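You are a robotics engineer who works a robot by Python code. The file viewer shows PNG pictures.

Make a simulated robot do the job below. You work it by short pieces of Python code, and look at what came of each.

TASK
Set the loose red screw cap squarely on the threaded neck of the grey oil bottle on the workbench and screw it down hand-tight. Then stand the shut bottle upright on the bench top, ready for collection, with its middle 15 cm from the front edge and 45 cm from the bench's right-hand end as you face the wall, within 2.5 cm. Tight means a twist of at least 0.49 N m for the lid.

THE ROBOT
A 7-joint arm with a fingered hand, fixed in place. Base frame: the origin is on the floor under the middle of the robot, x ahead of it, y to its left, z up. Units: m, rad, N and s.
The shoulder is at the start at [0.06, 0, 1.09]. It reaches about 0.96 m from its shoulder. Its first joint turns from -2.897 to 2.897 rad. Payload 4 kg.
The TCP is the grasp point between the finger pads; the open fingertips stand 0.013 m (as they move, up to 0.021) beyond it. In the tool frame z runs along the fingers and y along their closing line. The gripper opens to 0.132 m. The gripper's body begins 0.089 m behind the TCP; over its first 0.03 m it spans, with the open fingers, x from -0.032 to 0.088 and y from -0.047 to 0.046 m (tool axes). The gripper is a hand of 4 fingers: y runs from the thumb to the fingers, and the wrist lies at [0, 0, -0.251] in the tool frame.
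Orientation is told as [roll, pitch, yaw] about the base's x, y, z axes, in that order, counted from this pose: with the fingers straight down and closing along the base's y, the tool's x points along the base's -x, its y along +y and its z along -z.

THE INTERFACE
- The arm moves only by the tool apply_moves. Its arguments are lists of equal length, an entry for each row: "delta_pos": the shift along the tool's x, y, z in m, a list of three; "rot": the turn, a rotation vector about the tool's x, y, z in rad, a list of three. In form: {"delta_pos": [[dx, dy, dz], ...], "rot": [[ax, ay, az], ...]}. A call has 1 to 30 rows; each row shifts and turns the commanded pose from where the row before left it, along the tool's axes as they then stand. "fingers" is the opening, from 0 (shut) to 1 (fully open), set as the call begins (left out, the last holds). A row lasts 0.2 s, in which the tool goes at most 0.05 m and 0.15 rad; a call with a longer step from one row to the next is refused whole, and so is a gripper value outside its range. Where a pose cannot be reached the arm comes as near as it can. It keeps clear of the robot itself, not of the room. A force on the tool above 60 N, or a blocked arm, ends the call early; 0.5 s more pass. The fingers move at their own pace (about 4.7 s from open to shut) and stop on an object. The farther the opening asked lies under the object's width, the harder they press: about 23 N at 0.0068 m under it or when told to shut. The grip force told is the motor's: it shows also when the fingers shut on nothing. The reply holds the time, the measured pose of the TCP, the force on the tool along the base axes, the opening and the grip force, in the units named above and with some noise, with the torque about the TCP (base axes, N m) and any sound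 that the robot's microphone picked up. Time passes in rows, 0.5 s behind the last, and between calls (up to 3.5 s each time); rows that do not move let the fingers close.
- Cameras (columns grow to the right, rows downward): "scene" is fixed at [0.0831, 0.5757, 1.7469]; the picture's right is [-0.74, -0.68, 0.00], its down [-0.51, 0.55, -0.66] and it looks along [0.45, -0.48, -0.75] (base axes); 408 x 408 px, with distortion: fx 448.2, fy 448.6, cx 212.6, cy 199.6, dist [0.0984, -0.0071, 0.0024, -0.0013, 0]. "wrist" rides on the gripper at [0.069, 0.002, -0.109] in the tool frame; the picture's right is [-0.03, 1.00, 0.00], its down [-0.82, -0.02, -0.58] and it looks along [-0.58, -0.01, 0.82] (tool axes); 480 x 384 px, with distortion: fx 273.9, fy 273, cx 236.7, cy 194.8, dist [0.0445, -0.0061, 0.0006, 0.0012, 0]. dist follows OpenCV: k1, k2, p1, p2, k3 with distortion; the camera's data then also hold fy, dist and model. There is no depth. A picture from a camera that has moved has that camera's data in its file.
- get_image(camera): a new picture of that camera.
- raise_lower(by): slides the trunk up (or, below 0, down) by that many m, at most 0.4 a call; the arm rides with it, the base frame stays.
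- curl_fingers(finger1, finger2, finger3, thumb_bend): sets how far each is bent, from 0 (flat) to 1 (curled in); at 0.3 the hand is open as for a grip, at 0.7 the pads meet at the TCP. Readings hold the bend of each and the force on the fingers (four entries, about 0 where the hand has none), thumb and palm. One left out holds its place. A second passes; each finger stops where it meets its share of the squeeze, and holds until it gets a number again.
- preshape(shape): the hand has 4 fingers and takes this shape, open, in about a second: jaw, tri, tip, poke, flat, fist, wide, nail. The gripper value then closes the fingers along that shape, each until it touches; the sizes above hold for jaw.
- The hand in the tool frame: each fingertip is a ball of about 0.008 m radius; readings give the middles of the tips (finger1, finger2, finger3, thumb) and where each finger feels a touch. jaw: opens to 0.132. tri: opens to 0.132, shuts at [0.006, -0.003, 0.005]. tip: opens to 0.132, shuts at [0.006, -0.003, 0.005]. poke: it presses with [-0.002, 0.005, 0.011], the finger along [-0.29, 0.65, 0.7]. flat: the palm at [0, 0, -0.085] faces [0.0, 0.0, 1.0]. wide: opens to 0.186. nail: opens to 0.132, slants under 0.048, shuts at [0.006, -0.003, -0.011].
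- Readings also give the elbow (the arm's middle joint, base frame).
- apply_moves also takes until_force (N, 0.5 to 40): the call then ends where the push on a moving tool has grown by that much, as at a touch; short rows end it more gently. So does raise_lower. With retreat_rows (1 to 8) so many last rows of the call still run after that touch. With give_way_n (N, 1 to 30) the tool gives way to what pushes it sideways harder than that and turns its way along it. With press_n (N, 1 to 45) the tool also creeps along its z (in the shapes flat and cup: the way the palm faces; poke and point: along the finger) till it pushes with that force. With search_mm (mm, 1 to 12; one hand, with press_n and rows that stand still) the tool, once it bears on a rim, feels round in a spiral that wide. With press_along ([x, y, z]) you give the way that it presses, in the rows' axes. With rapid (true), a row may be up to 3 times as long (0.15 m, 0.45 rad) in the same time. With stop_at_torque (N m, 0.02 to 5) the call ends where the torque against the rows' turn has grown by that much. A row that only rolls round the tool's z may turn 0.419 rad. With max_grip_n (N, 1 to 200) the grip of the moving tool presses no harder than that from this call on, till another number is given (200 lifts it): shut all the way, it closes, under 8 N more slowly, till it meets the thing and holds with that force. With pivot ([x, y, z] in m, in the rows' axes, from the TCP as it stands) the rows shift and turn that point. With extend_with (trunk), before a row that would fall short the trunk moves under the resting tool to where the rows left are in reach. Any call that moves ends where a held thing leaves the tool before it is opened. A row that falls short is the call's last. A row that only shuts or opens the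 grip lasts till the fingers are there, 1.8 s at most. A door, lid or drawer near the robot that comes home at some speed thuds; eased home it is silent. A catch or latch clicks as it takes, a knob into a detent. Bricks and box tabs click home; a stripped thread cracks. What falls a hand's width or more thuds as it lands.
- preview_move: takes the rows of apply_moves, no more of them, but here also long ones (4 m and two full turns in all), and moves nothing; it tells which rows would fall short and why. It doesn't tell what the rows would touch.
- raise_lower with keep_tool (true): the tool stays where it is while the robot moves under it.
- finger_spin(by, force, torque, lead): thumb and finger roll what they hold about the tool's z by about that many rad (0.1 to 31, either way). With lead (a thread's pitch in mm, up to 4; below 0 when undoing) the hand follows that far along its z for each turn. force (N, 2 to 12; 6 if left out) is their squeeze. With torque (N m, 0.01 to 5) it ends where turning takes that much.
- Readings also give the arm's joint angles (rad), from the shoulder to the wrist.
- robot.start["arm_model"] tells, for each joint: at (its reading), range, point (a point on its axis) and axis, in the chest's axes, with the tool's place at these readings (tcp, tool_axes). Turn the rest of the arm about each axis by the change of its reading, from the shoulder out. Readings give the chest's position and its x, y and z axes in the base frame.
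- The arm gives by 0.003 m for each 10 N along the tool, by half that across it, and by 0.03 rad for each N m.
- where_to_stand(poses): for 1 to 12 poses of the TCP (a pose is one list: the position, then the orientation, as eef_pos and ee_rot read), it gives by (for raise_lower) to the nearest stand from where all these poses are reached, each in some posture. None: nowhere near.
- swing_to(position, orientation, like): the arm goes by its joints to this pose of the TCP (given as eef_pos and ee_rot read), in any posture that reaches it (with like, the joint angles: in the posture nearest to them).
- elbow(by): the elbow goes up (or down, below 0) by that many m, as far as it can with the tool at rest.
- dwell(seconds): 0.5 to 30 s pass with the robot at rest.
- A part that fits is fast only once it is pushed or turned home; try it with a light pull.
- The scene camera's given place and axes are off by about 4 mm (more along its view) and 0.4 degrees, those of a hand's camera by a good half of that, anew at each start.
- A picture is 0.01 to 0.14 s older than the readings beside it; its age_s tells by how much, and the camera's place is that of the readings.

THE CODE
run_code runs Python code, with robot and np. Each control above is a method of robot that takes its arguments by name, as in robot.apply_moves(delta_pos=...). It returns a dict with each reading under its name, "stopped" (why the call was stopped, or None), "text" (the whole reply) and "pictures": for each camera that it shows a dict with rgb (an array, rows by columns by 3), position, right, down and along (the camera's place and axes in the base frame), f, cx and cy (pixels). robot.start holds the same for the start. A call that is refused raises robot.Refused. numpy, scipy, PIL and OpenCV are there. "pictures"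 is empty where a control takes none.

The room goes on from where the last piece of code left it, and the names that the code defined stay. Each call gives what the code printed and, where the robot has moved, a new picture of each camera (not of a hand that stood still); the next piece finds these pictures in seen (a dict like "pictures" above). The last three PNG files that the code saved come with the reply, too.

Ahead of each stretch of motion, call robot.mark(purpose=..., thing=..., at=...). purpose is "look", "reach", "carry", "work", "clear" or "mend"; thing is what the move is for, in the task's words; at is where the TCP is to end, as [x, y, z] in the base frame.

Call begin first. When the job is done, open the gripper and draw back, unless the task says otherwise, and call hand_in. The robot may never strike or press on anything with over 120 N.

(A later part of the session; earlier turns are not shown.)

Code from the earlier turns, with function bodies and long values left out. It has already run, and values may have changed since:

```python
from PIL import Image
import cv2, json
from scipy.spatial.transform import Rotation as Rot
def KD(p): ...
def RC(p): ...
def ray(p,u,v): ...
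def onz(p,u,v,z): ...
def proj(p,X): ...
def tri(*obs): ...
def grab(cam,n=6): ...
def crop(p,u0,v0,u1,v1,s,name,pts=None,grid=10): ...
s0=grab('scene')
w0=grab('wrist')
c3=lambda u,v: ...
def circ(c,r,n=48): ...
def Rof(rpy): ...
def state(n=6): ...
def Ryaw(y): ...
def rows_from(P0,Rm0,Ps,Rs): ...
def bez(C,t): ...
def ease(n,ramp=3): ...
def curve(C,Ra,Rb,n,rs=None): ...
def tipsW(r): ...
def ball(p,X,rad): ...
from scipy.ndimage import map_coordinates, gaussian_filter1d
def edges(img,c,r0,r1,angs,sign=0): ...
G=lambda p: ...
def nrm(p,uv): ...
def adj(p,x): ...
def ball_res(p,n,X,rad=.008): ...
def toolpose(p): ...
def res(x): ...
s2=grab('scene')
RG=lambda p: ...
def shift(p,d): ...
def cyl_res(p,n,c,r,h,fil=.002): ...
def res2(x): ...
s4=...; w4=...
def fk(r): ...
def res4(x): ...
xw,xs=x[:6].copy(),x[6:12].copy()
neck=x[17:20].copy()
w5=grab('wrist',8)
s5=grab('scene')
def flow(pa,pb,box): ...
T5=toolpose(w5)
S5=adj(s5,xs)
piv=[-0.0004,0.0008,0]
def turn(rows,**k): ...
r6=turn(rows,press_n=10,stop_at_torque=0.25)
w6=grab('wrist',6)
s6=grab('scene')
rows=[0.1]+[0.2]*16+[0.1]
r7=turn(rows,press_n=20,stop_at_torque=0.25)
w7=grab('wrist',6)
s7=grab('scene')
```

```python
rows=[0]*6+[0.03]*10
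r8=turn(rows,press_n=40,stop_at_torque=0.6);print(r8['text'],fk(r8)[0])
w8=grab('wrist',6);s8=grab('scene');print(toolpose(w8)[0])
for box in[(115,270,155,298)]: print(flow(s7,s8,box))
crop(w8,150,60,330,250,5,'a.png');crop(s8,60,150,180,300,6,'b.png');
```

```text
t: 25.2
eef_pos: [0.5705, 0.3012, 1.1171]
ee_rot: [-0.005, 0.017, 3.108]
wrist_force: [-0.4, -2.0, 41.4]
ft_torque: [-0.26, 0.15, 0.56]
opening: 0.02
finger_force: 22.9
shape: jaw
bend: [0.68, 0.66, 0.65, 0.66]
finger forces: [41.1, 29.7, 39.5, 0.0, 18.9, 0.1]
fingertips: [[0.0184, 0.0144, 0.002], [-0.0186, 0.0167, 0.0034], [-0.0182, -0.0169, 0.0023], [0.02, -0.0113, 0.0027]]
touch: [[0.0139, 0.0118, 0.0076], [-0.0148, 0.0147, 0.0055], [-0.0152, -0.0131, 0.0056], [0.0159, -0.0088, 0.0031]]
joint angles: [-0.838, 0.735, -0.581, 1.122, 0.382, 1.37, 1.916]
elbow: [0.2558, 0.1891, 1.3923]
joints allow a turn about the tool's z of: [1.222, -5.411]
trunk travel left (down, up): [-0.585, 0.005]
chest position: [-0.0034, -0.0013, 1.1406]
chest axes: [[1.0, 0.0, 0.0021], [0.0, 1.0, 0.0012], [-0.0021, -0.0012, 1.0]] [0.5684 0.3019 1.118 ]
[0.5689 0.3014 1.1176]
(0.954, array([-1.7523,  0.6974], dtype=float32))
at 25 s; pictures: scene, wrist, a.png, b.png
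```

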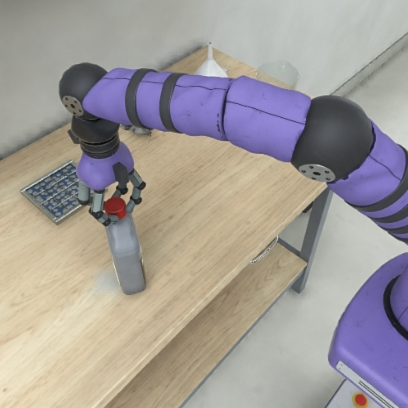

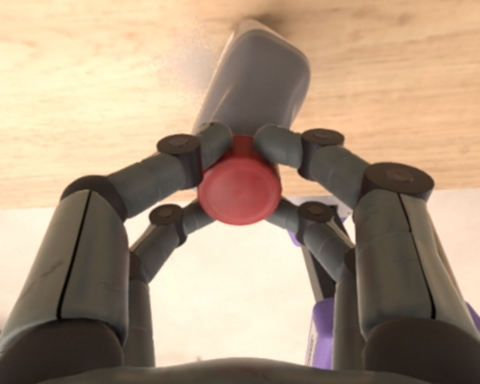

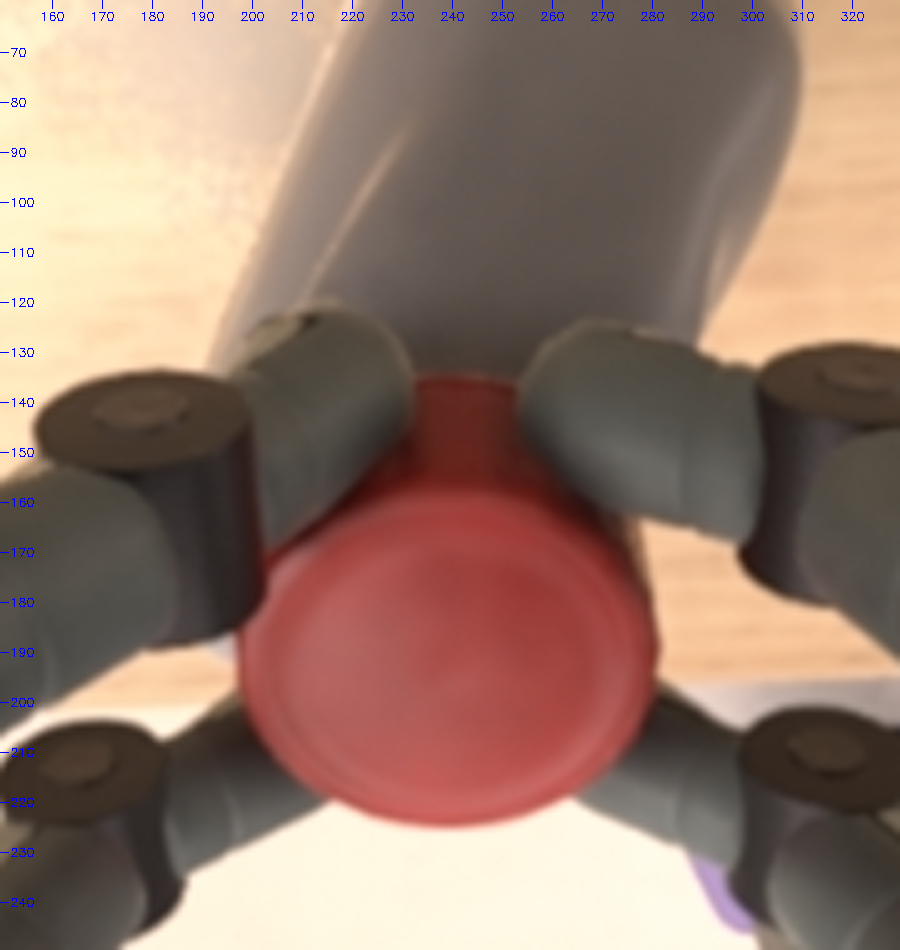

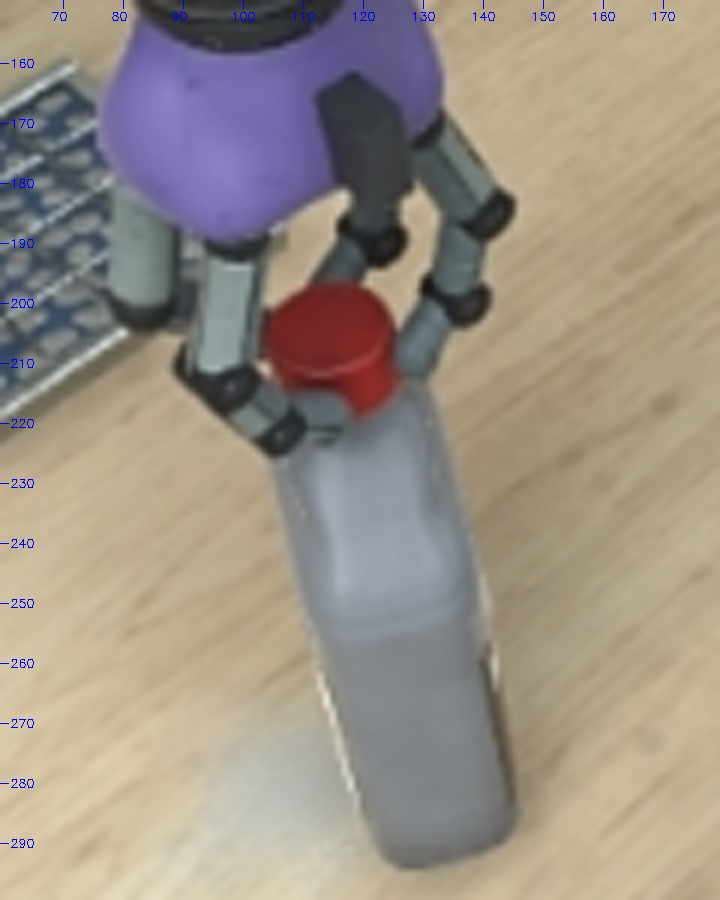

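```python
rows=[0,0.02]+[0.04]*5
r9=turn(rows,press_n=45,stop_at_torque=0.3);print(r9['text'],fk(r9)[0])
w9=grab('wrist',6);s9=grab('scene');print(toolpose(w9)[0])
for box in[(115,270,155,298)]: print(flow(s8,s9,box))
crop(w9,150,0,330,250,4,'a.png');crop(s9,60,150,180,300,6,'b.png');
```

```text
t: 26.9
eef_pos: [0.5703, 0.3014, 1.1168]
ee_rot: [-0.009, 0.019, 2.891]
wrist_force: [-0.1, -0.9, 44.1]
ft_torque: [-0.24, 0.2, 0.61]
opening: 0.0202
finger_force: 22.8
shape: jaw
bend: [0.68, 0.66, 0.65, 0.66]
finger forces: [42.9, 30.1, 42.0, 0.0, 20.1, 0.0]
fingertips: [[0.0184, 0.0144, 0.002], [-0.0186, 0.0167, 0.0034], [-0.0172, -0.0177, 0.0039], [0.02, -0.0113, 0.0027]]
touch: [[0.0144, 0.0103, 0.0076], [-0.0149, 0.0133, 0.0061], [-0.0147, -0.0137, 0.0048], [0.0153, -0.009, 0.0025]]
joint angles: [-0.859, 0.742, -0.623, 1.127, 0.412, 1.372, 2.114]
elbow: [0.255, 0.1903, 1.3917]
joints allow a turn about the tool's z of: [1.047, -5.76]
trunk travel left (down, up): [-0.585, 0.005]
chest position: [-0.0038, -0.0013, 1.1406]
chest axes: [[1.0, 0.0, 0.0025], [0.0, 1.0, 0.0012], [-0.0025, -0.0012, 1.0]] [0.5678 0.302  1.1178]
[0.5676 0.3013 1.1167]
(0.796, array([-3.4142,  1.1013], dtype=float32))
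at 27 s; pictures: scene, wrist, a.png, b.png
```

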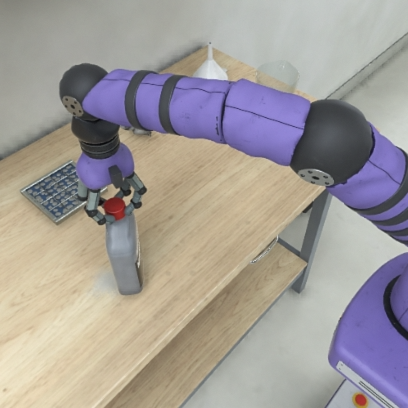

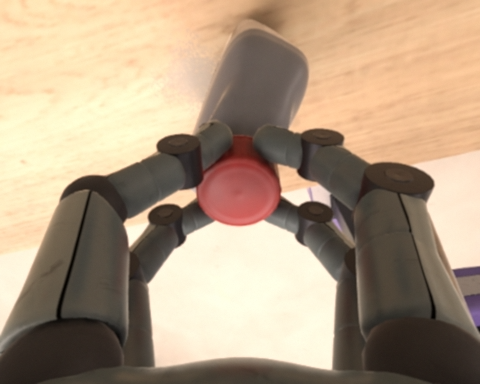

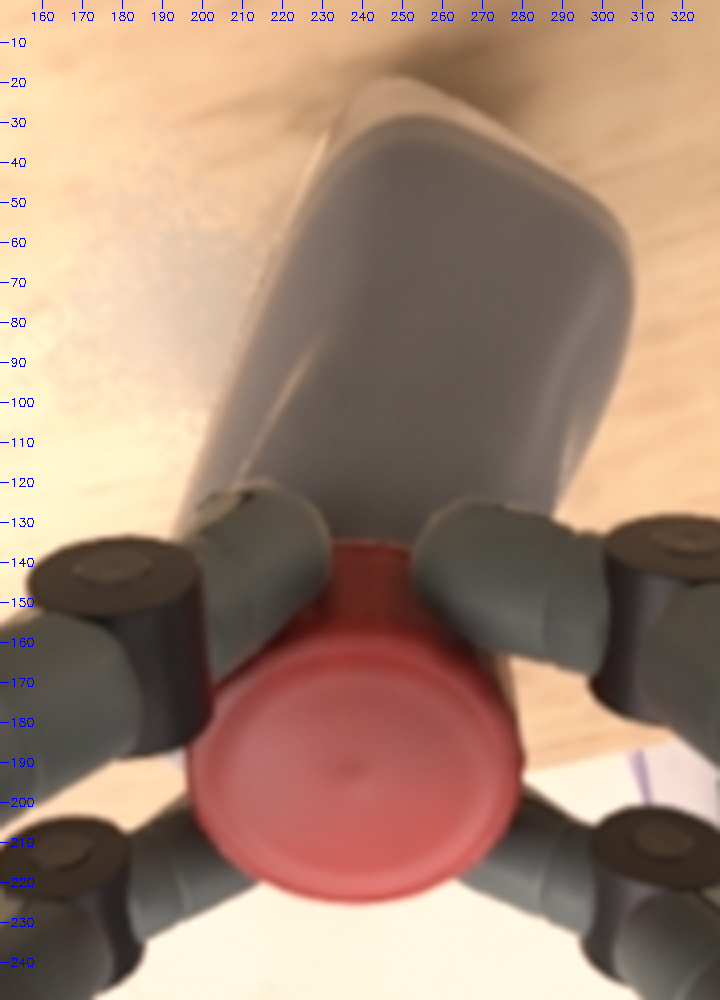

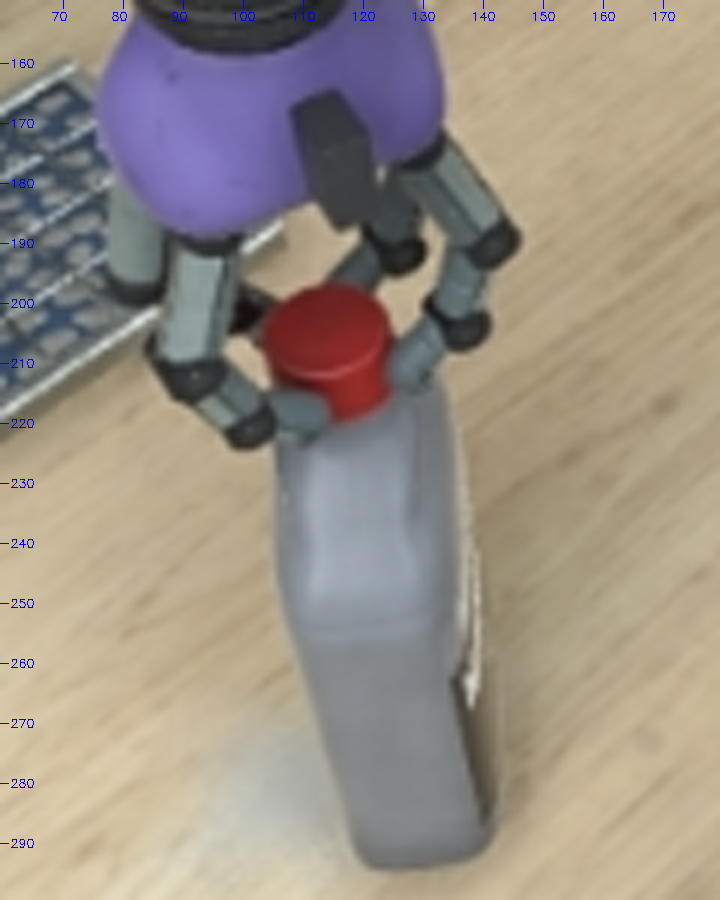

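```python
zb=0.900
SC=adj(s2,xs);W0=adj(w0,xw)
print('corner',onz(SC,379.3,129,zb))
BR=lambda p:(p['rgb'][...,0].astype(float)-p['rgb'][...,2])/(p['rgb'][...,0].astype(float)+1)
def vedge(img,u,v0,v1,sign):
    vv=np.arange(v0,v1,.1);v=np.mean([map_coordinates(img,[vv,np.full(len(vv),u+k)],order=3) for k in(-1,0,1)],0);g=gaussian_filter1d(v,7,order=1,mode='nearest')*sign;return u,vv[np.argmax(g)]
re=[vedge(BR(s2),u,67+(u-253.5)*.493-5,67+(u-253.5)*.493+5,1) for u in(230,240,250,305,315,335,350,365,374)]
print('right end',np.array([onz(SC,u,v,zb)[:2] for u,v in re]))
print('front scene',np.array([onz(SC,*c3(u,v),zb)[:2] for u,v in [(960,555),(745,765),(545,955),(430,1075),(290,1208)]]))
print('front wrist0',np.array([onz(W0,*c3(u,v),zb)[:2] for u,v in [(20,240),(300,238),(600,233),(900,226),(1200,215),(1420,208)]]))
W8=adj(w8,xw);fe=[vedge(BR(w8),u,185,215,-1) for u in(135,145,185,300,330)]+[vedge(BR(w8),u,180,198,-1) for u in(450,470)]
print('front w8',np.array([onz(W8,u,v,zb)[:2] for u,v in fe]))
W7=adj(w7,xw);fe=[vedge(BR(w7),u,145,180,-1) for u in(5,30,60)]+[vedge(BR(w7),u,225,250,-1) for u in(460,474)]
print('front w7',np.array([onz(W7,u,v,zb)[:2] for u,v in fe]))
print('base',np.array([onz(SC,u,v,zb)[:2] for u,v in [(106,264),(120,279),(134,290.5),(138,292),(143,290.5),(152,282.5)]]))
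print('base w',np.array([onz(W0,u,v,zb)[:2] for u,v in [(259,138),(264,133.3),(276,133),(280,137)]]))
print('beaker',onz(SC,272,117,zb),'funnel',onz(SC,209,78,zb))
def rect(c,a,b,yaw,z):
    t=np.linspace(0,2*np.pi,80);P=np.c_[a*np.sign(np.cos(t))*abs(np.cos(t))**.3,b*np.sign(np.sin(t))*abs(np.sin(t))**.3,0*t];return P@Rot.from_euler('z',yaw).as_matrix().T+[c[0],c[1],z]
a=crop(s0,80,190,170,300,7,None,np.vstack([proj(SC,rect(neck,.056,.025,0,z)) for z in(.9,1.05)]))
b=crop(s9,80,190,170,300,7,None,np.vstack([proj(SC,rect(neck,.056,.025,-.8,z)) for z in(.9,1.05)]))
Image.fromarray(np.hstack([a,b])).save('a.png')
crop(w4,150,20,330,150,6,'b.png',np.vstack([proj(adj(w4,xw),rect(neck,.056,.025,0,z)) for z in(.9,1.05)]));
```

```text
corner [ 0.4072 -0.497   0.9   ]
right end [[ 0.9767 -0.4997]
 [ 0.9302 -0.4981]
 [ 0.8876 -0.4996]
 [ 0.6645 -0.4995]
 [ 0.627  -0.4991]
 [ 0.5581 -0.5037]
 [ 0.5036 -0.4992]
 [ 0.4535 -0.4983]
 [ 0.425  -0.4989]]
front scene [[ 0.4092 -0.1983]
 [ 0.407   0.0939]
 [ 0.4094  0.3034]
 [ 0.4059  0.4085]
 [ 0.4084  0.5139]]
front wrist0 [[ 0.4044 -0.1649]
 [ 0.4047 -0.0024]
 [ 0.4048  0.1756]
 [ 0.4058  0.3534]
 [ 0.4064  0.5259]
 [ 0.4082  0.6476]]
front w8 [[ 0.4276  0.4581]
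 [ 0.3929  0.4524]
 [ 0.4073  0.3895]
 [ 0.4066  0.2217]
 [ 0.4047  0.1789]
 [ 0.4071  0.0172]
 [ 0.4073 -0.0084]]
front w7 [[ 0.4076  0.5725]
 [ 0.4073  0.5435]
 [ 0.4074  0.5075]
 [ 0.4069 -0.1015]
 [ 0.4065 -0.1264]]
base [[0.6229 0.3248]
 [0.5707 0.3286]
 [0.5274 0.3267]
 [0.5185 0.3234]
 [0.5134 0.3141]
 [0.5136 0.2884]]
base w [[0.5229 0.2844]
 [0.5131 0.2942]
 [0.5131 0.3183]
 [0.5219 0.3269]]
beaker [ 0.6673 -0.3344  0.9   ] funnel [ 0.9405 -0.3539  0.9   ]
at 27 s; pictures: a.png, b.png
```

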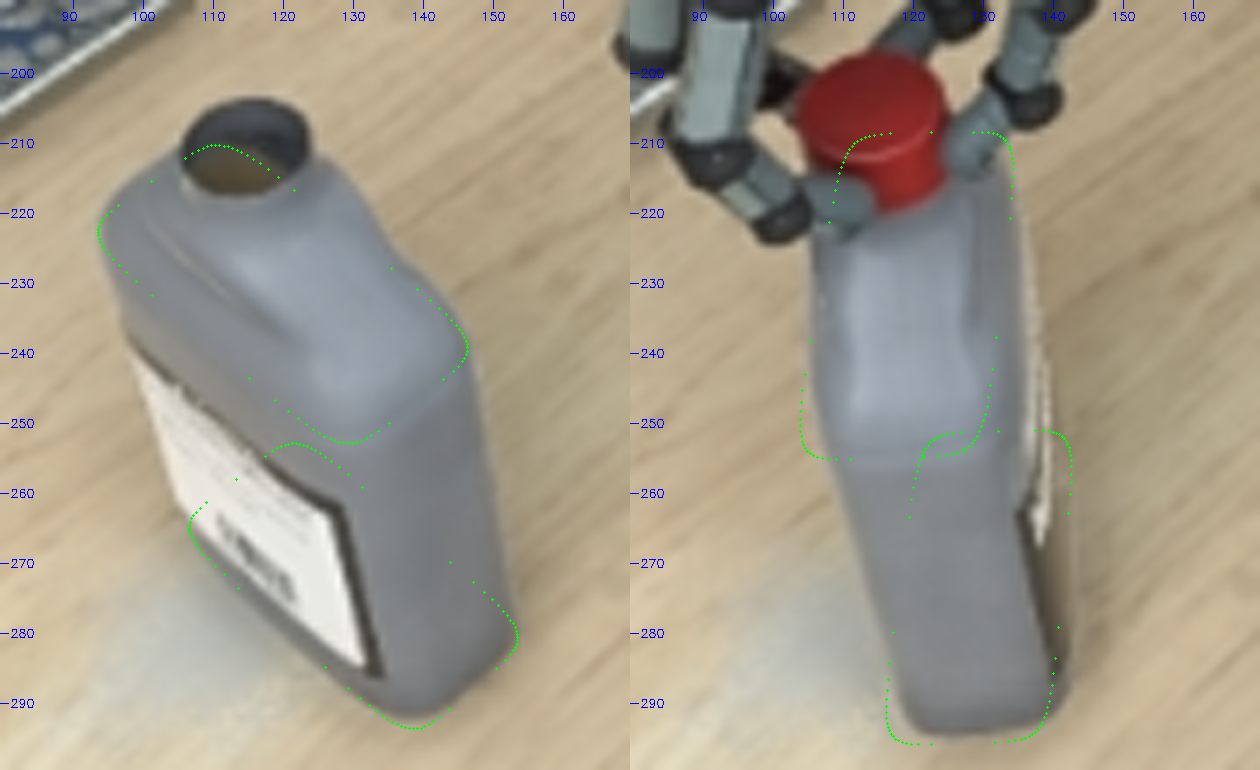

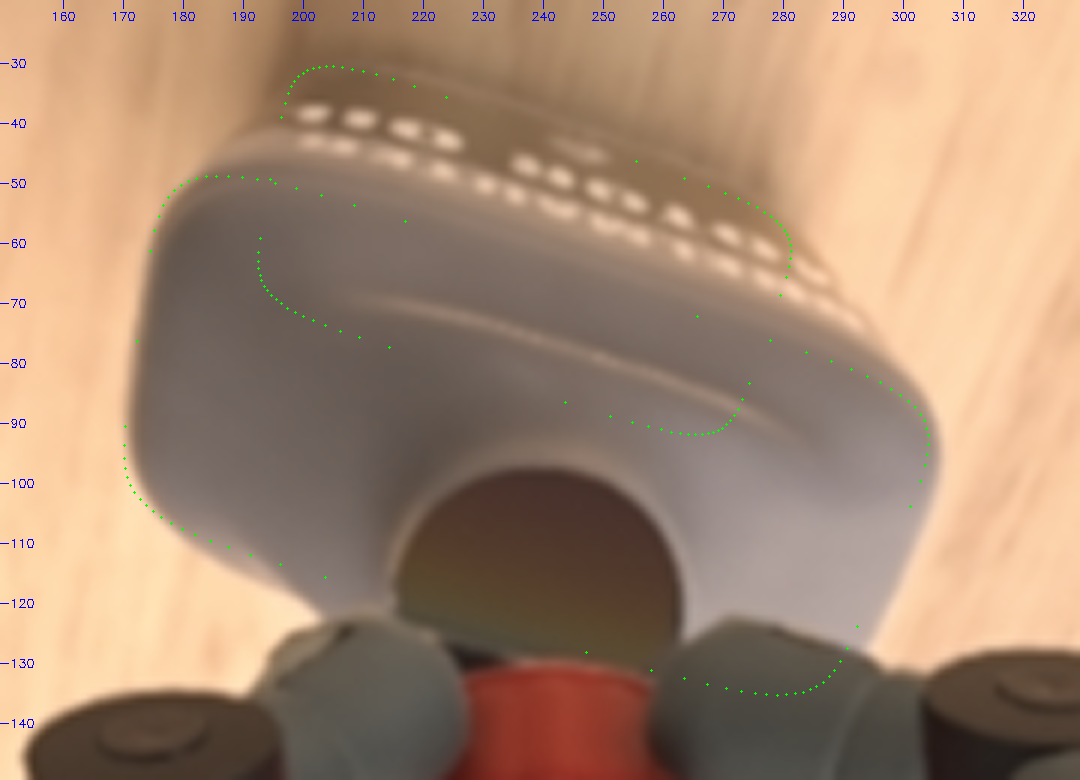

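```python
goal=np.array([0.557,-0.049])
robot.mark(purpose='carry',thing='grey oil bottle',at=[0.557,-0.049,1.12])
r10=robot.apply_moves(delta_pos=[[0,0,-d] for d in(.006,.008,.008,.01,.012,.008)],rot=[[0,0,-.01]]*2+[[0,0,0]]*4);print(r10['text'],fk(r10)[0])
w10=grab('wrist',6);s10=grab('scene');print(toolpose(w10)[0])
crop(w10,150,0,330,250,4,'a.png');crop(s10,60,150,180,300,6,'b.png');
```

```text
t: 28.6
eef_pos: [0.5692, 0.3034, 1.1451]
ee_rot: [-0.001, 0.004, 2.885]
wrist_force: [-0.1, -1.1, -8.7]
ft_torque: [-0.03, 0.05, -0.03]
opening: 0.018
finger_force: 23.0
shape: jaw
bend: [0.67, 0.66, 0.65, 0.67]
finger forces: [21.0, 25.9, 25.1, 0.0, 25.3, 0.1]
fingertips: [[0.0182, 0.0147, 0.003], [-0.0181, 0.0153, 0.0044], [-0.0182, -0.0175, 0.0044], [0.0215, -0.0098, 0.0028]]
touch: [[0.0139, 0.0123, 0.0065], [-0.0147, 0.012, 0.0037], [-0.0146, -0.0153, 0.0039], [0.0174, -0.0086, 0.0029]]
joint angles: [-0.84, 0.737, -0.62, 1.035, 0.401, 1.475, 2.142]
elbow: [0.2551, 0.1899, 1.3926]
joints allow a turn about the tool's z of: [1.047, -5.585]
trunk travel left (down, up): [-0.585, 0.005]
chest position: [0.0003, 0.0006, 1.1398]
chest axes: [[1.0, 0.0, -0.0005], [0.0, 1.0, -0.0002], [0.0005, 0.0002, 1.0]] [0.5697 0.3042 1.1454]
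[0.5687 0.3039 1.1461]
at 29 s; pictures: scene, wrist, a.png, b.png
```

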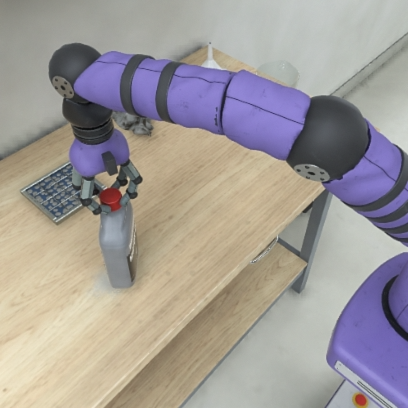

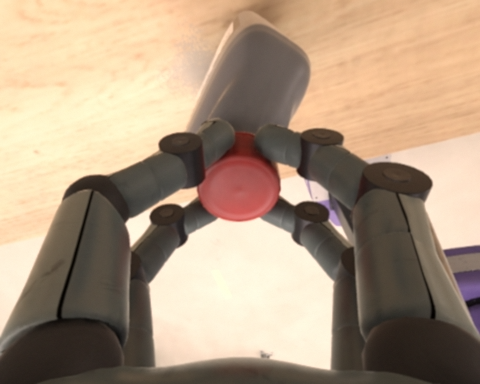

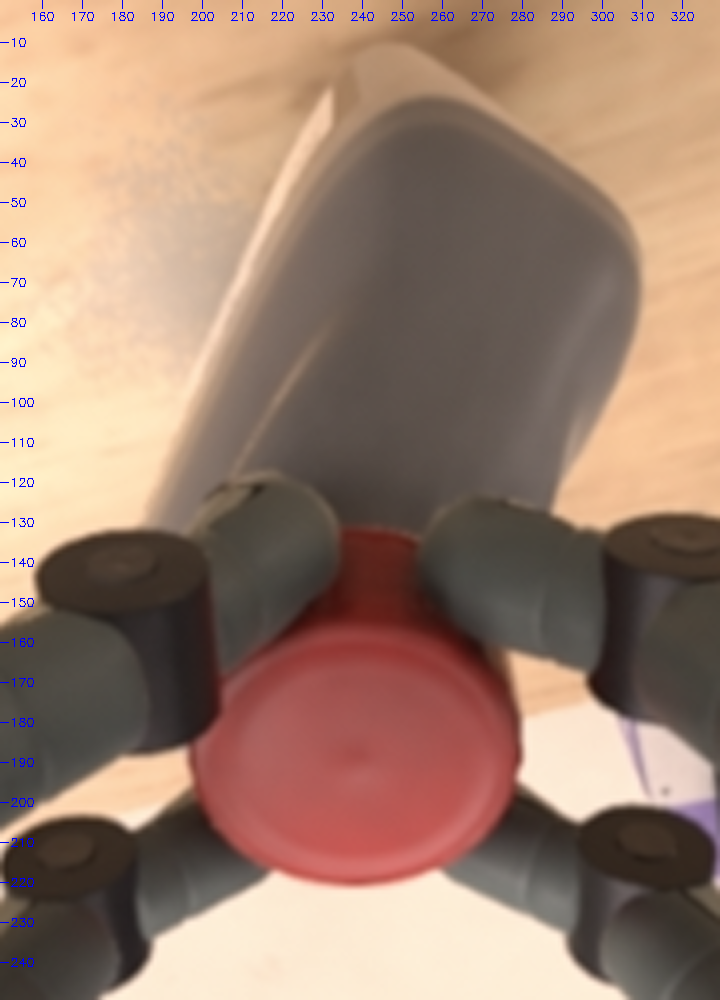

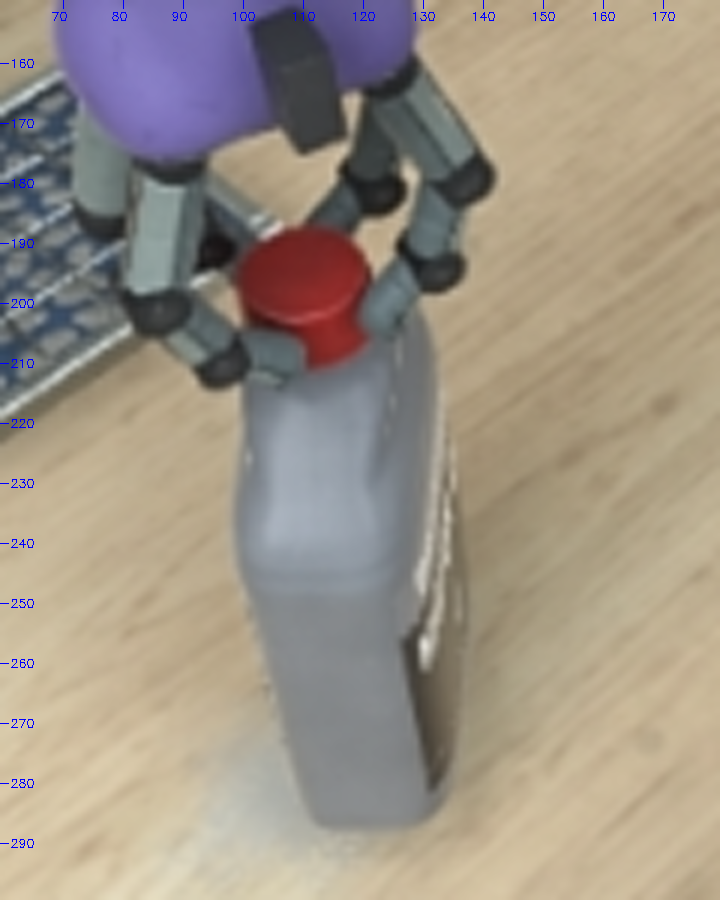

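```python
T10=toolpose(w10);T9=toolpose(w9);W10=adj(w10,xw);W9=adj(w9,xw)
# the near bottom edge's middle, standing and hanging
pa=onz(SC,128.8,294.3,0.9);pb=onz(SC,120.8,287.6,0.925);print(pa,pb,pb-pa)
ca=onz(SC,113.4,204.3,1.127);cb=onz(SC,109.9,195,1.152);print(ca,cb,cb-ca)
print(onz(W9,249,19,.9),onz(W10,246,10,.925))
a=crop(s10,80,180,170,300,7,'a.png',np.vstack([proj(SC,rect([.569,.305],.055,.024,-.85,z)) for z in(.925,1.075)]))
crop(w10,150,0,330,160,6,'b.png',np.vstack([proj(W10,rect([.569,.305],.055,.024,-.85,z)) for z in(.925,1.075)]));
```

```text
[0.5286 0.3398 0.9   ] [0.5393 0.3478 0.925 ] [0.0107 0.0079 0.025 ]
[0.5683 0.3031 1.127 ] [0.57   0.3045 1.152 ] [0.0017 0.0013 0.025 ]
[0.6199 0.2779 0.9   ] [0.6255 0.28   0.925 ]
at 29 s; pictures: a.png, b.png
```

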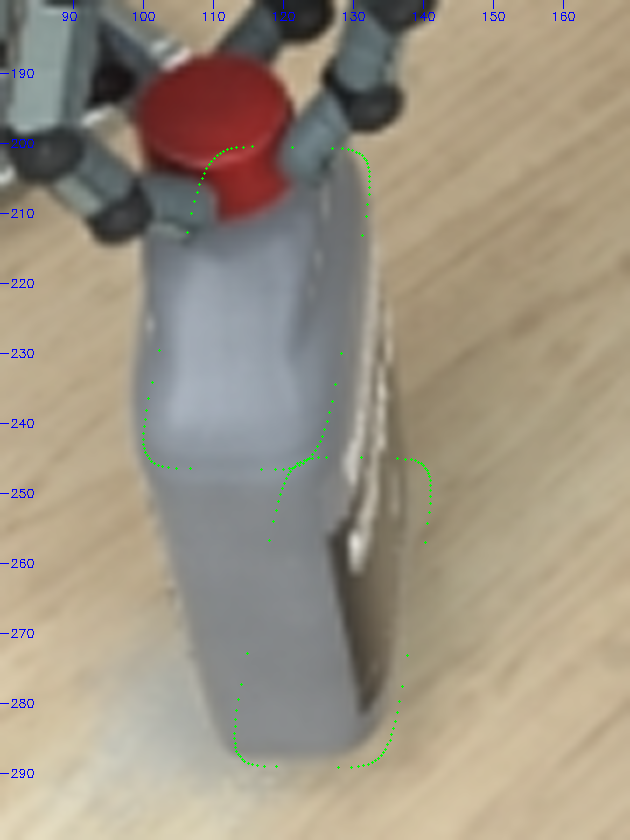

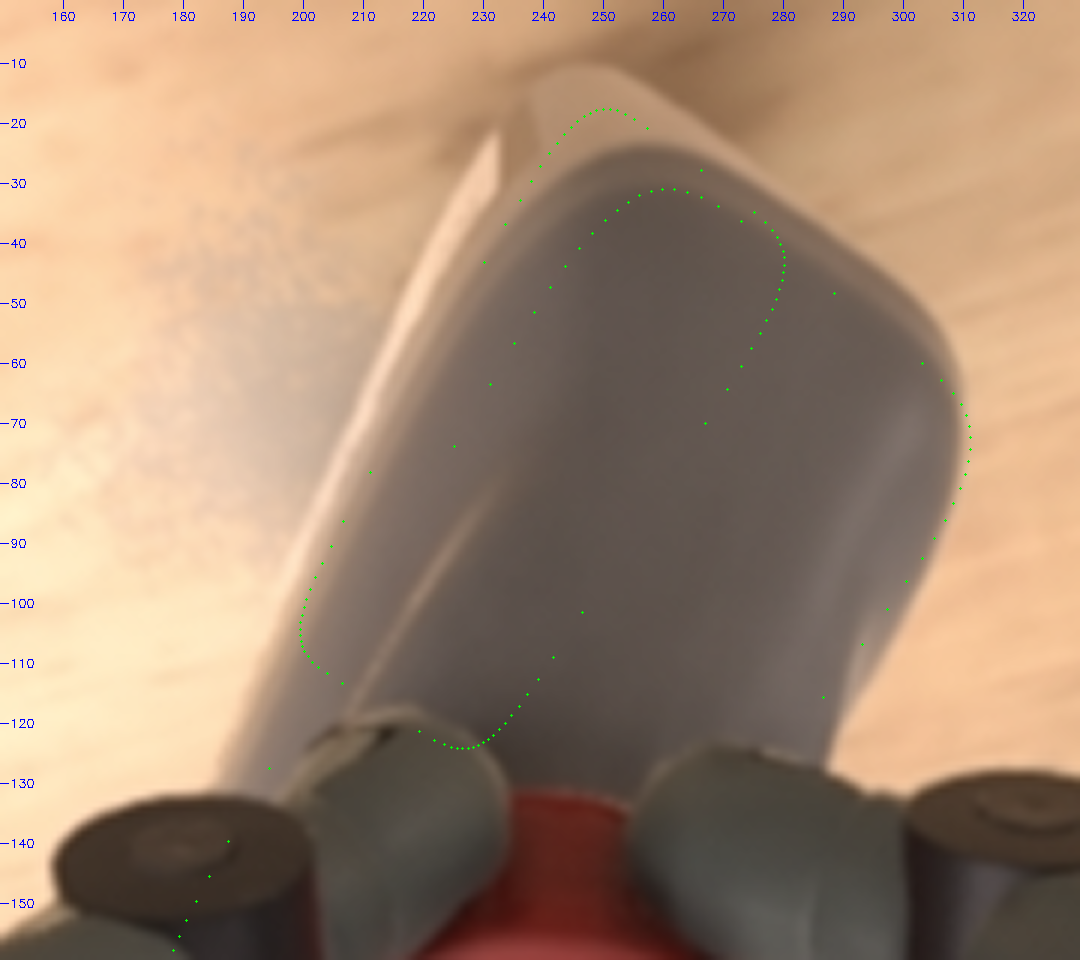

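```python
Pa=np.array([0.5692,0.3038,1.1455]);Ra=Rof(r10['ee_rot'])
v=np.array([0.0065,0.004,-0.22]);v/=np.linalg.norm(v)
Rb=Rot.from_euler('z',0.83).as_matrix()@Rot.from_rotvec(np.cross(v,[0,0,-1])).as_matrix()@Ra
Pb=np.array([0.557,-0.049,1.133])
dp,dr,Ps,Rs=curve([Pa,[0.567,0.25,1.17],[0.557,-0.03,1.175],Pb],Ra,Rb,14)
pv=robot.preview_move(delta_pos=dp,rot=dr);print(pv['text'])
if 'every row' in pv['text']:
    r11=robot.apply_moves(delta_pos=dp,rot=dr);print(r11['text'],fk(r11)[0])
    w11=grab('wrist',6);s11=grab('scene');W11=adj(w11,xw)
    crop(s11,190,100,300,220,7,'a.png',np.vstack([proj(SC,rect(goal,.055,.024,0,z)) for z in(.9125,1.0625)]))
    crop(w11,150,0,330,160,6,'b.png',np.vstack([proj(W11,rect(goal,.055,.024,0,z)) for z in(.9125,1.0625)]));
```

```text
max step 0.03170095160527096 0.0728668244222084
every row is in reach
fingertips at the last pose, as now bent (base frame): [[0.581, -0.052, 1.129], [0.551, -0.072, 1.129], [0.534, -0.045, 1.128], [0.571, -0.03, 1.129]]
t: 32.1
eef_pos: [0.558, -0.0483, 1.1319]
ee_rot: [0.026, -0.015, -2.572]
wrist_force: [0.7, 0.7, -8.0]
ft_torque: [0.02, 0.01, 0.02]
opening: 0.0175
finger_force: 23.1
shape: jaw
bend: [0.67, 0.66, 0.65, 0.67]
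finger forces: [20.7, 25.7, 24.9, 0.1, 25.5, 0.1]
fingertips: [[0.0182, 0.0147, 0.003], [-0.0181, 0.0153, 0.0044], [-0.0182, -0.0175, 0.0044], [0.0215, -0.0098, 0.0028]]
touch: [[0.0138, 0.0118, 0.0053], [-0.0155, 0.012, 0.0037], [-0.0137, -0.0152, 0.0041], [0.017, -0.0091, 0.0027]]
joint angles: [-0.339, 0.45, -0.588, 1.539, 0.229, 1.222, 0.719]
elbow: [0.2463, 0.0445, 1.4607]
joints allow a turn about the tool's z of: [2.967, -4.014]
trunk travel left (down, up): [-0.585, 0.005]
chest position: [0.0002, -0.001, 1.139]
chest axes: [[1.0, 0.0, -0.0007], [0.0, 1.0, 0.0], [0.0007, 0.0, 1.0]] [ 0.5583 -0.0486  1.131 ]
at 32 s; pictures: scene, wrist, a.png, b.png
```

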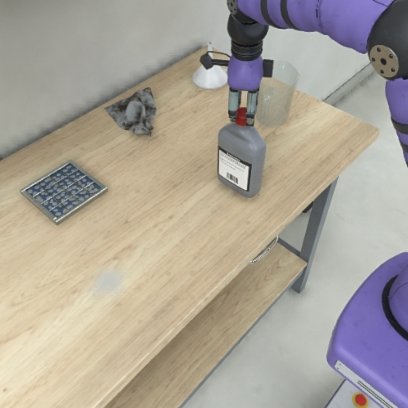

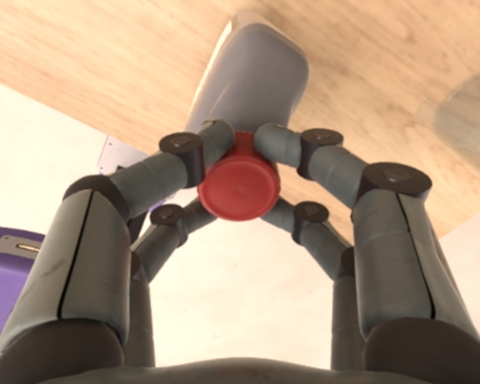

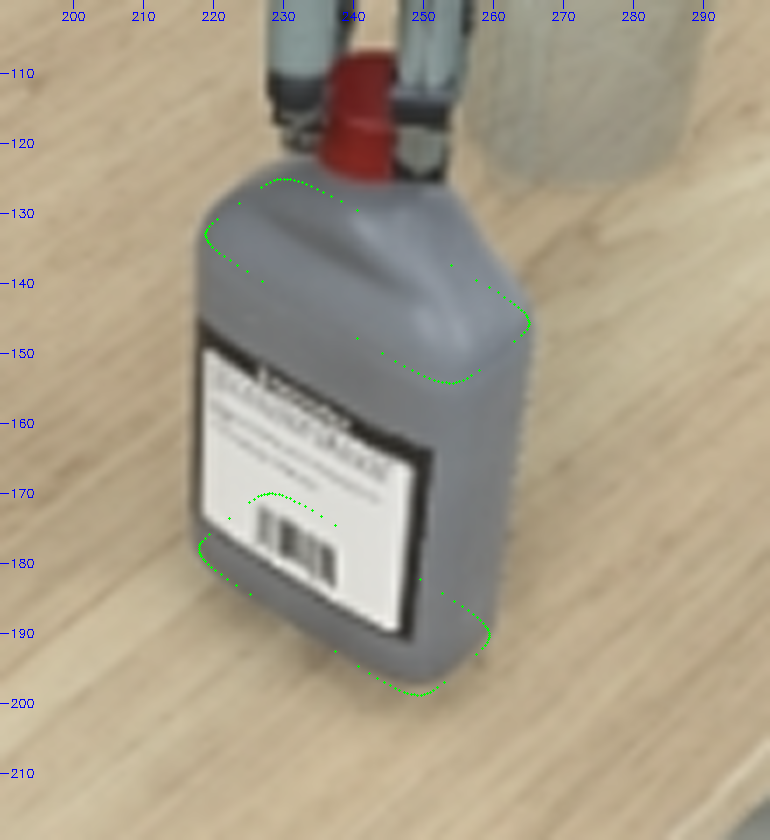

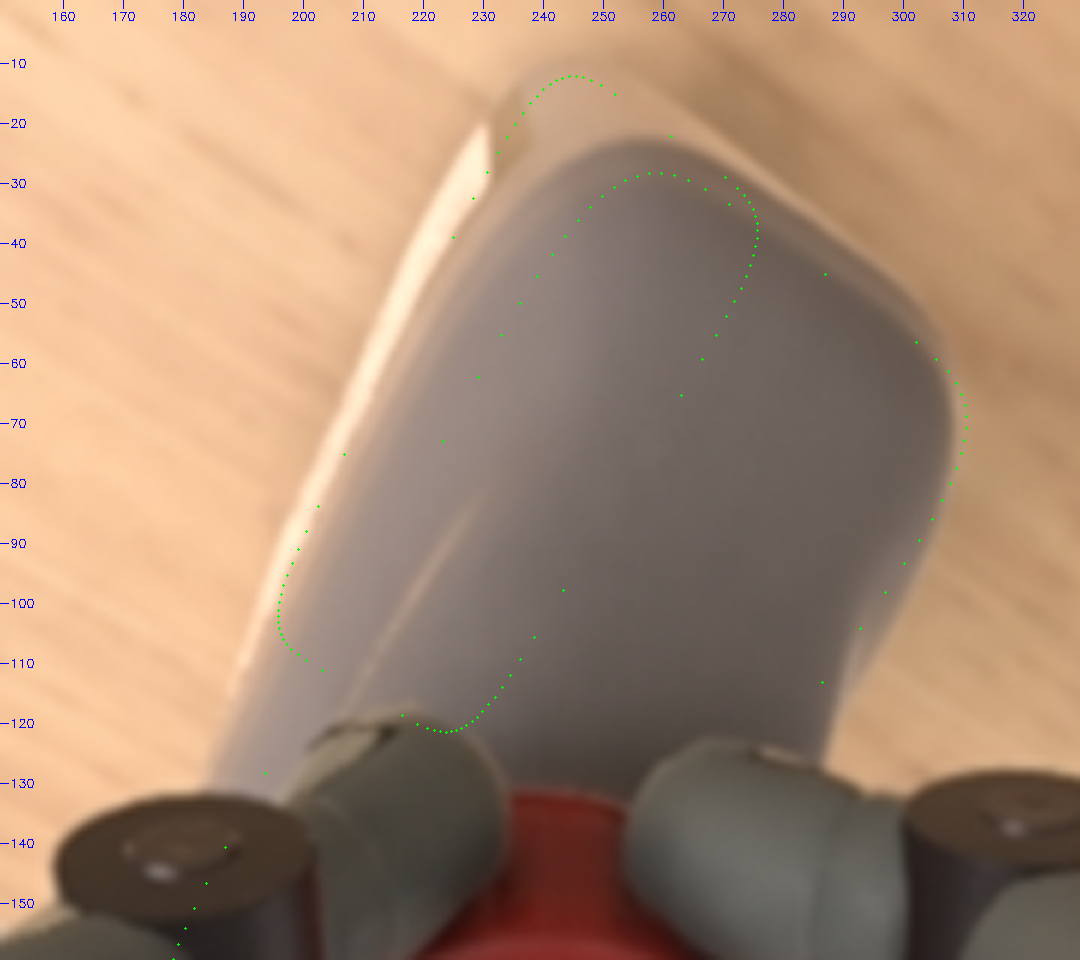

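```python
Rm=Rof(r11['ee_rot']);dn=Rm.T@np.array([0,0,-1.])
steps=[.003,.004,.003,.002,.002,.0015,.0015,.0015]
r12=robot.apply_moves(delta_pos=[(dn*s).tolist() for s in steps],rot=[[0,0,0]]*len(steps),until_force=10);print(r12['text'],fk(r12)[0])
```

```text
t: 34.3
eef_pos: [0.5584, -0.0486, 1.12]
ee_rot: [0.026, -0.015, -2.572]
wrist_force: [-0.3, 0.1, -7.1]
ft_torque: [0.01, 0.05, 0.0]
opening: 0.0174
finger_force: 22.8
shape: jaw
bend: [0.67, 0.66, 0.65, 0.67]
finger forces: [20.6, 25.8, 24.8, 0.0, 25.7, 0.0]
fingertips: [[0.0182, 0.0147, 0.003], [-0.0181, 0.0153, 0.0044], [-0.0182, -0.0175, 0.0044], [0.0215, -0.0098, 0.0028]]
touch: [[0.0141, 0.0131, 0.0061], [-0.0153, 0.0117, 0.0037], [-0.0135, -0.0145, 0.0051], [0.0167, -0.0086, 0.0019]]
joint angles: [-0.337, 0.456, -0.583, 1.569, 0.232, 1.187, 0.716]
elbow: [0.2486, 0.0447, 1.4581]
joints allow a turn about the tool's z of: [2.967, -4.014]
trunk travel left (down, up): [-0.586, 0.004]
chest position: [0.0002, -0.001, 1.1389]
chest axes: [[1.0, 0.0, -0.0007], [0.0, 1.0, 0.0], [0.0007, 0.0, 1.0]]
stopped in row 8: the force on the tool changed by as much as was asked; the commanded pose now lies on the row's line, as far along as the tool got [ 0.5568 -0.0494  1.1184]
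at 34 s; pictures: scene, wrist
```

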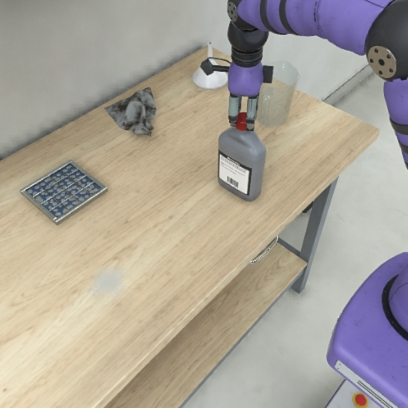

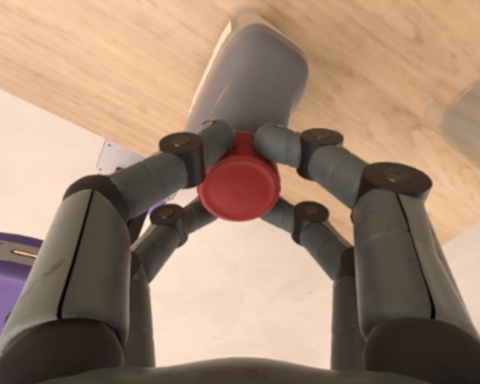

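```python
r13=robot.apply_moves(delta_pos=[(dn*.002).tolist(),(dn*.001).tolist()],rot=[[0,0,0]]*2);print(r13['wrist_force'],r13['ft_torque'],r13['eef_pos'])
if r13['wrist_force'][2]>-3:
    robot.mark(purpose='clear',thing='grey oil bottle',at=[0.51,-0.049,1.25])
    r=robot.apply_moves(delta_pos=[[0,0,0]],rot=[[0,0,0]],fingers=0.42);print(r['opening'],r['finger forces'],r['wrist_force'])
    if r['opening']>0.045:
        Pa=np.array(r['eef_pos']);Ra=Rof(r['ee_rot'])
        dp,dr,_,_=curve([Pa,Pa+[0,0,.09],[0.51,-0.049,1.25]],Ra,Ryaw(r['ee_rot'][2]),8)
        r14=robot.apply_moves(delta_pos=dp,rot=dr,fingers=1.0);print(r14['text'])
        w14=grab('wrist',6);s14=grab('scene');W14=adj(w14,xw)
        crop(s14,190,100,300,220,7,'a.png',np.vstack([proj(SC,rect(goal,.055,.024,0,.9)),proj(SC,circ([*goal,1.126],.0188))]))
        crop(w14,140,0,340,170,5,'b.png',np.vstack([proj(W14,rect(goal,.055,.024,0,.9)),proj(W14,circ([*goal,1.126],.0188))]))
        Image.fromarray(np.hstack([s2['rgb'],s14['rgb']])).resize((1632,816),Image.LANCZOS).save('c.png')
```

```text
[0.2, 0.8, -0.1] [0.03, 0.0, 0.01] [0.5586, -0.0489, 1.1198]
0.0564 [0.0, 0.0, 0.0, 0.0, 0.0, 0.0] [-0.3, -1.0, -0.4]
max step 0.026646786750558923 0.005558602019066217
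t: 39.0
eef_pos: [0.5117, -0.0508, 1.2479]
ee_rot: [-0.003, -0.001, -2.571]
wrist_force: [-0.2, 0.5, 0.0]
ft_torque: [0.03, 0.02, 0.01]
opening: 0.132
finger_force: 0.0
shape: jaw
bend: [0.29, 0.3, 0.29, 0.3]
finger forces: [0.1, 0.1, 0.1, 0.0, 0.0, 0.0]
fingertips: [[0.0177, 0.0753, 0.0056], [-0.0183, 0.0745, 0.0053], [-0.018, -0.0737, 0.0058], [0.0178, -0.0743, 0.0051]]
joint angles: [-0.351, 0.267, -0.6, 1.431, 0.154, 1.492, 0.756]
elbow: [0.1866, 0.0225, 1.4874]
joints allow a turn about the tool's z of: [2.967, -3.84]
trunk travel left (down, up): [-0.586, 0.004]
chest position: [-0.0002, -0.0008, 1.139]
chest axes: [[1.0, 0.0, -0.0003], [0.0, 1.0, -0.0001], [0.0003, 0.0001, 1.0]]
at 39 s; pictures: scene, wrist, a.png, b.png, c.png
```

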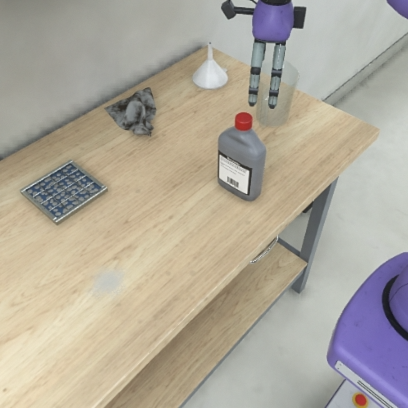

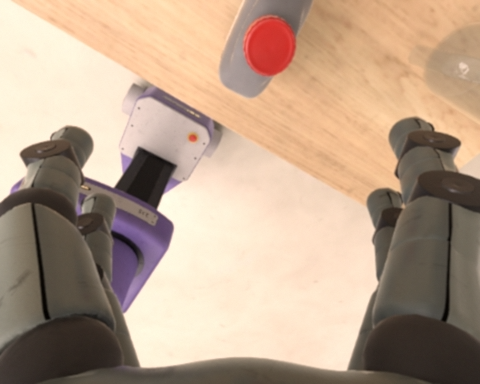

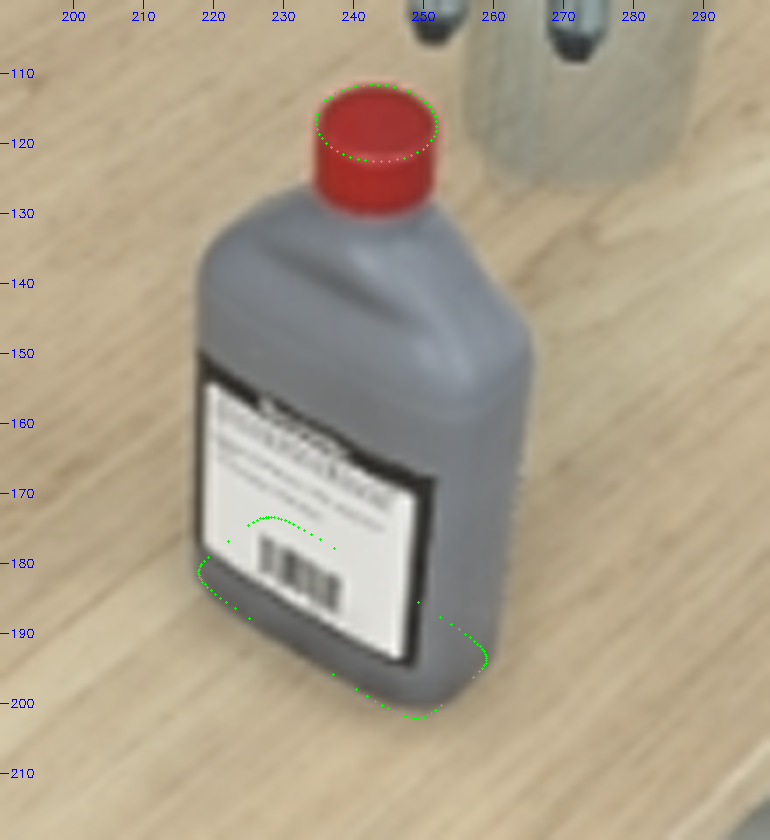

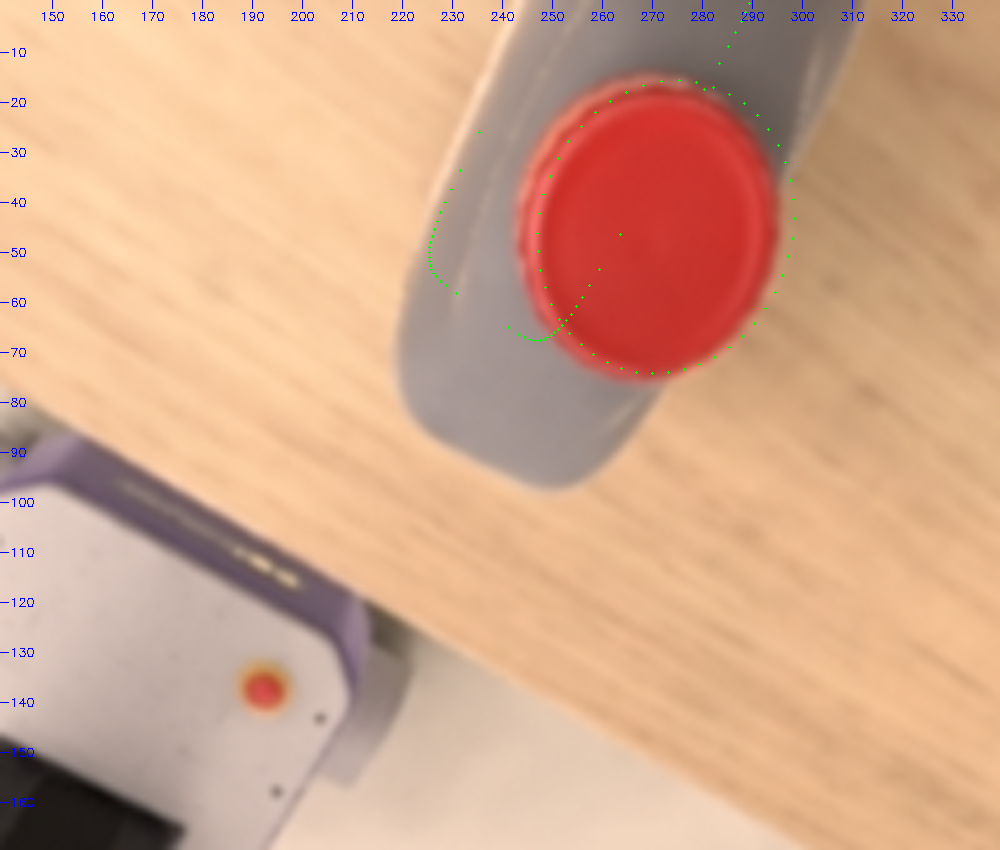

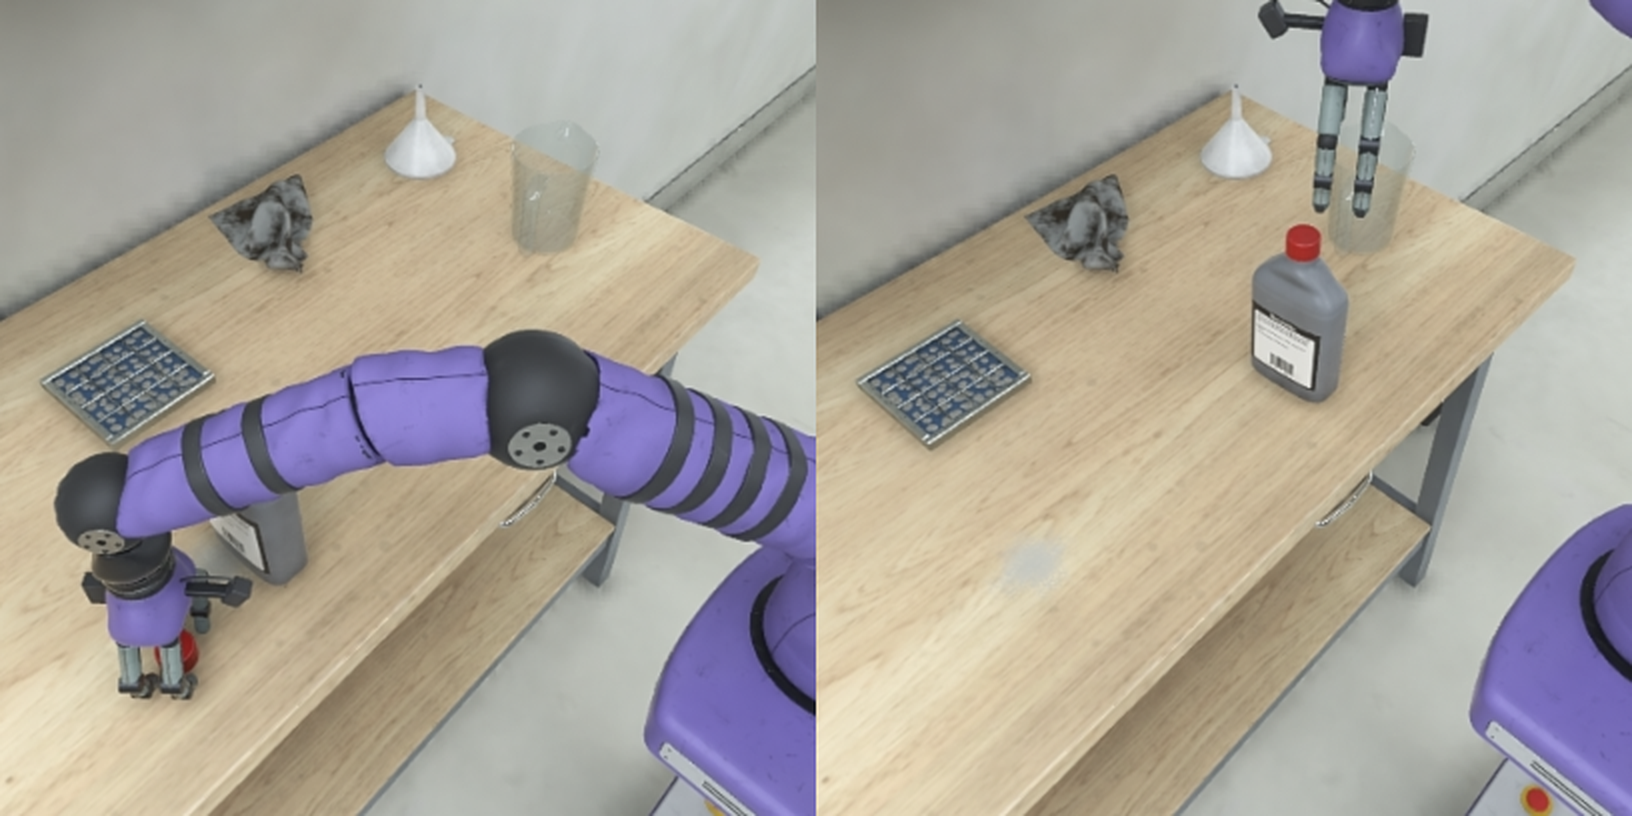

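```python
X,e=tri((SC,243.2,117),(W14,269.8,45.3));print(X,e)
print('front edge',onz(W14,250,140.5,.9),'right end',onz(W14,468,162,.9),onz(W11,465,229,.9))
print('from front',X[0]-.407,'from right end',X[1]+.499)
```

```text
[ 0.5563 -0.0469  1.1276] [np.float64(0.0005725938211510898), np.float64(0.0005725938211510207)]
front edge [ 0.4061 -0.1365  0.9   ] right end [ 0.575  -0.4992  0.9   ] [ 0.5408 -0.515   0.9   ]
from front 0.14934031389643393 from right end 0.45206279362518076
at 39 s; pictures: none, as the robot has not moved
```

Request:
hand_in()

```text
Handed in.
```

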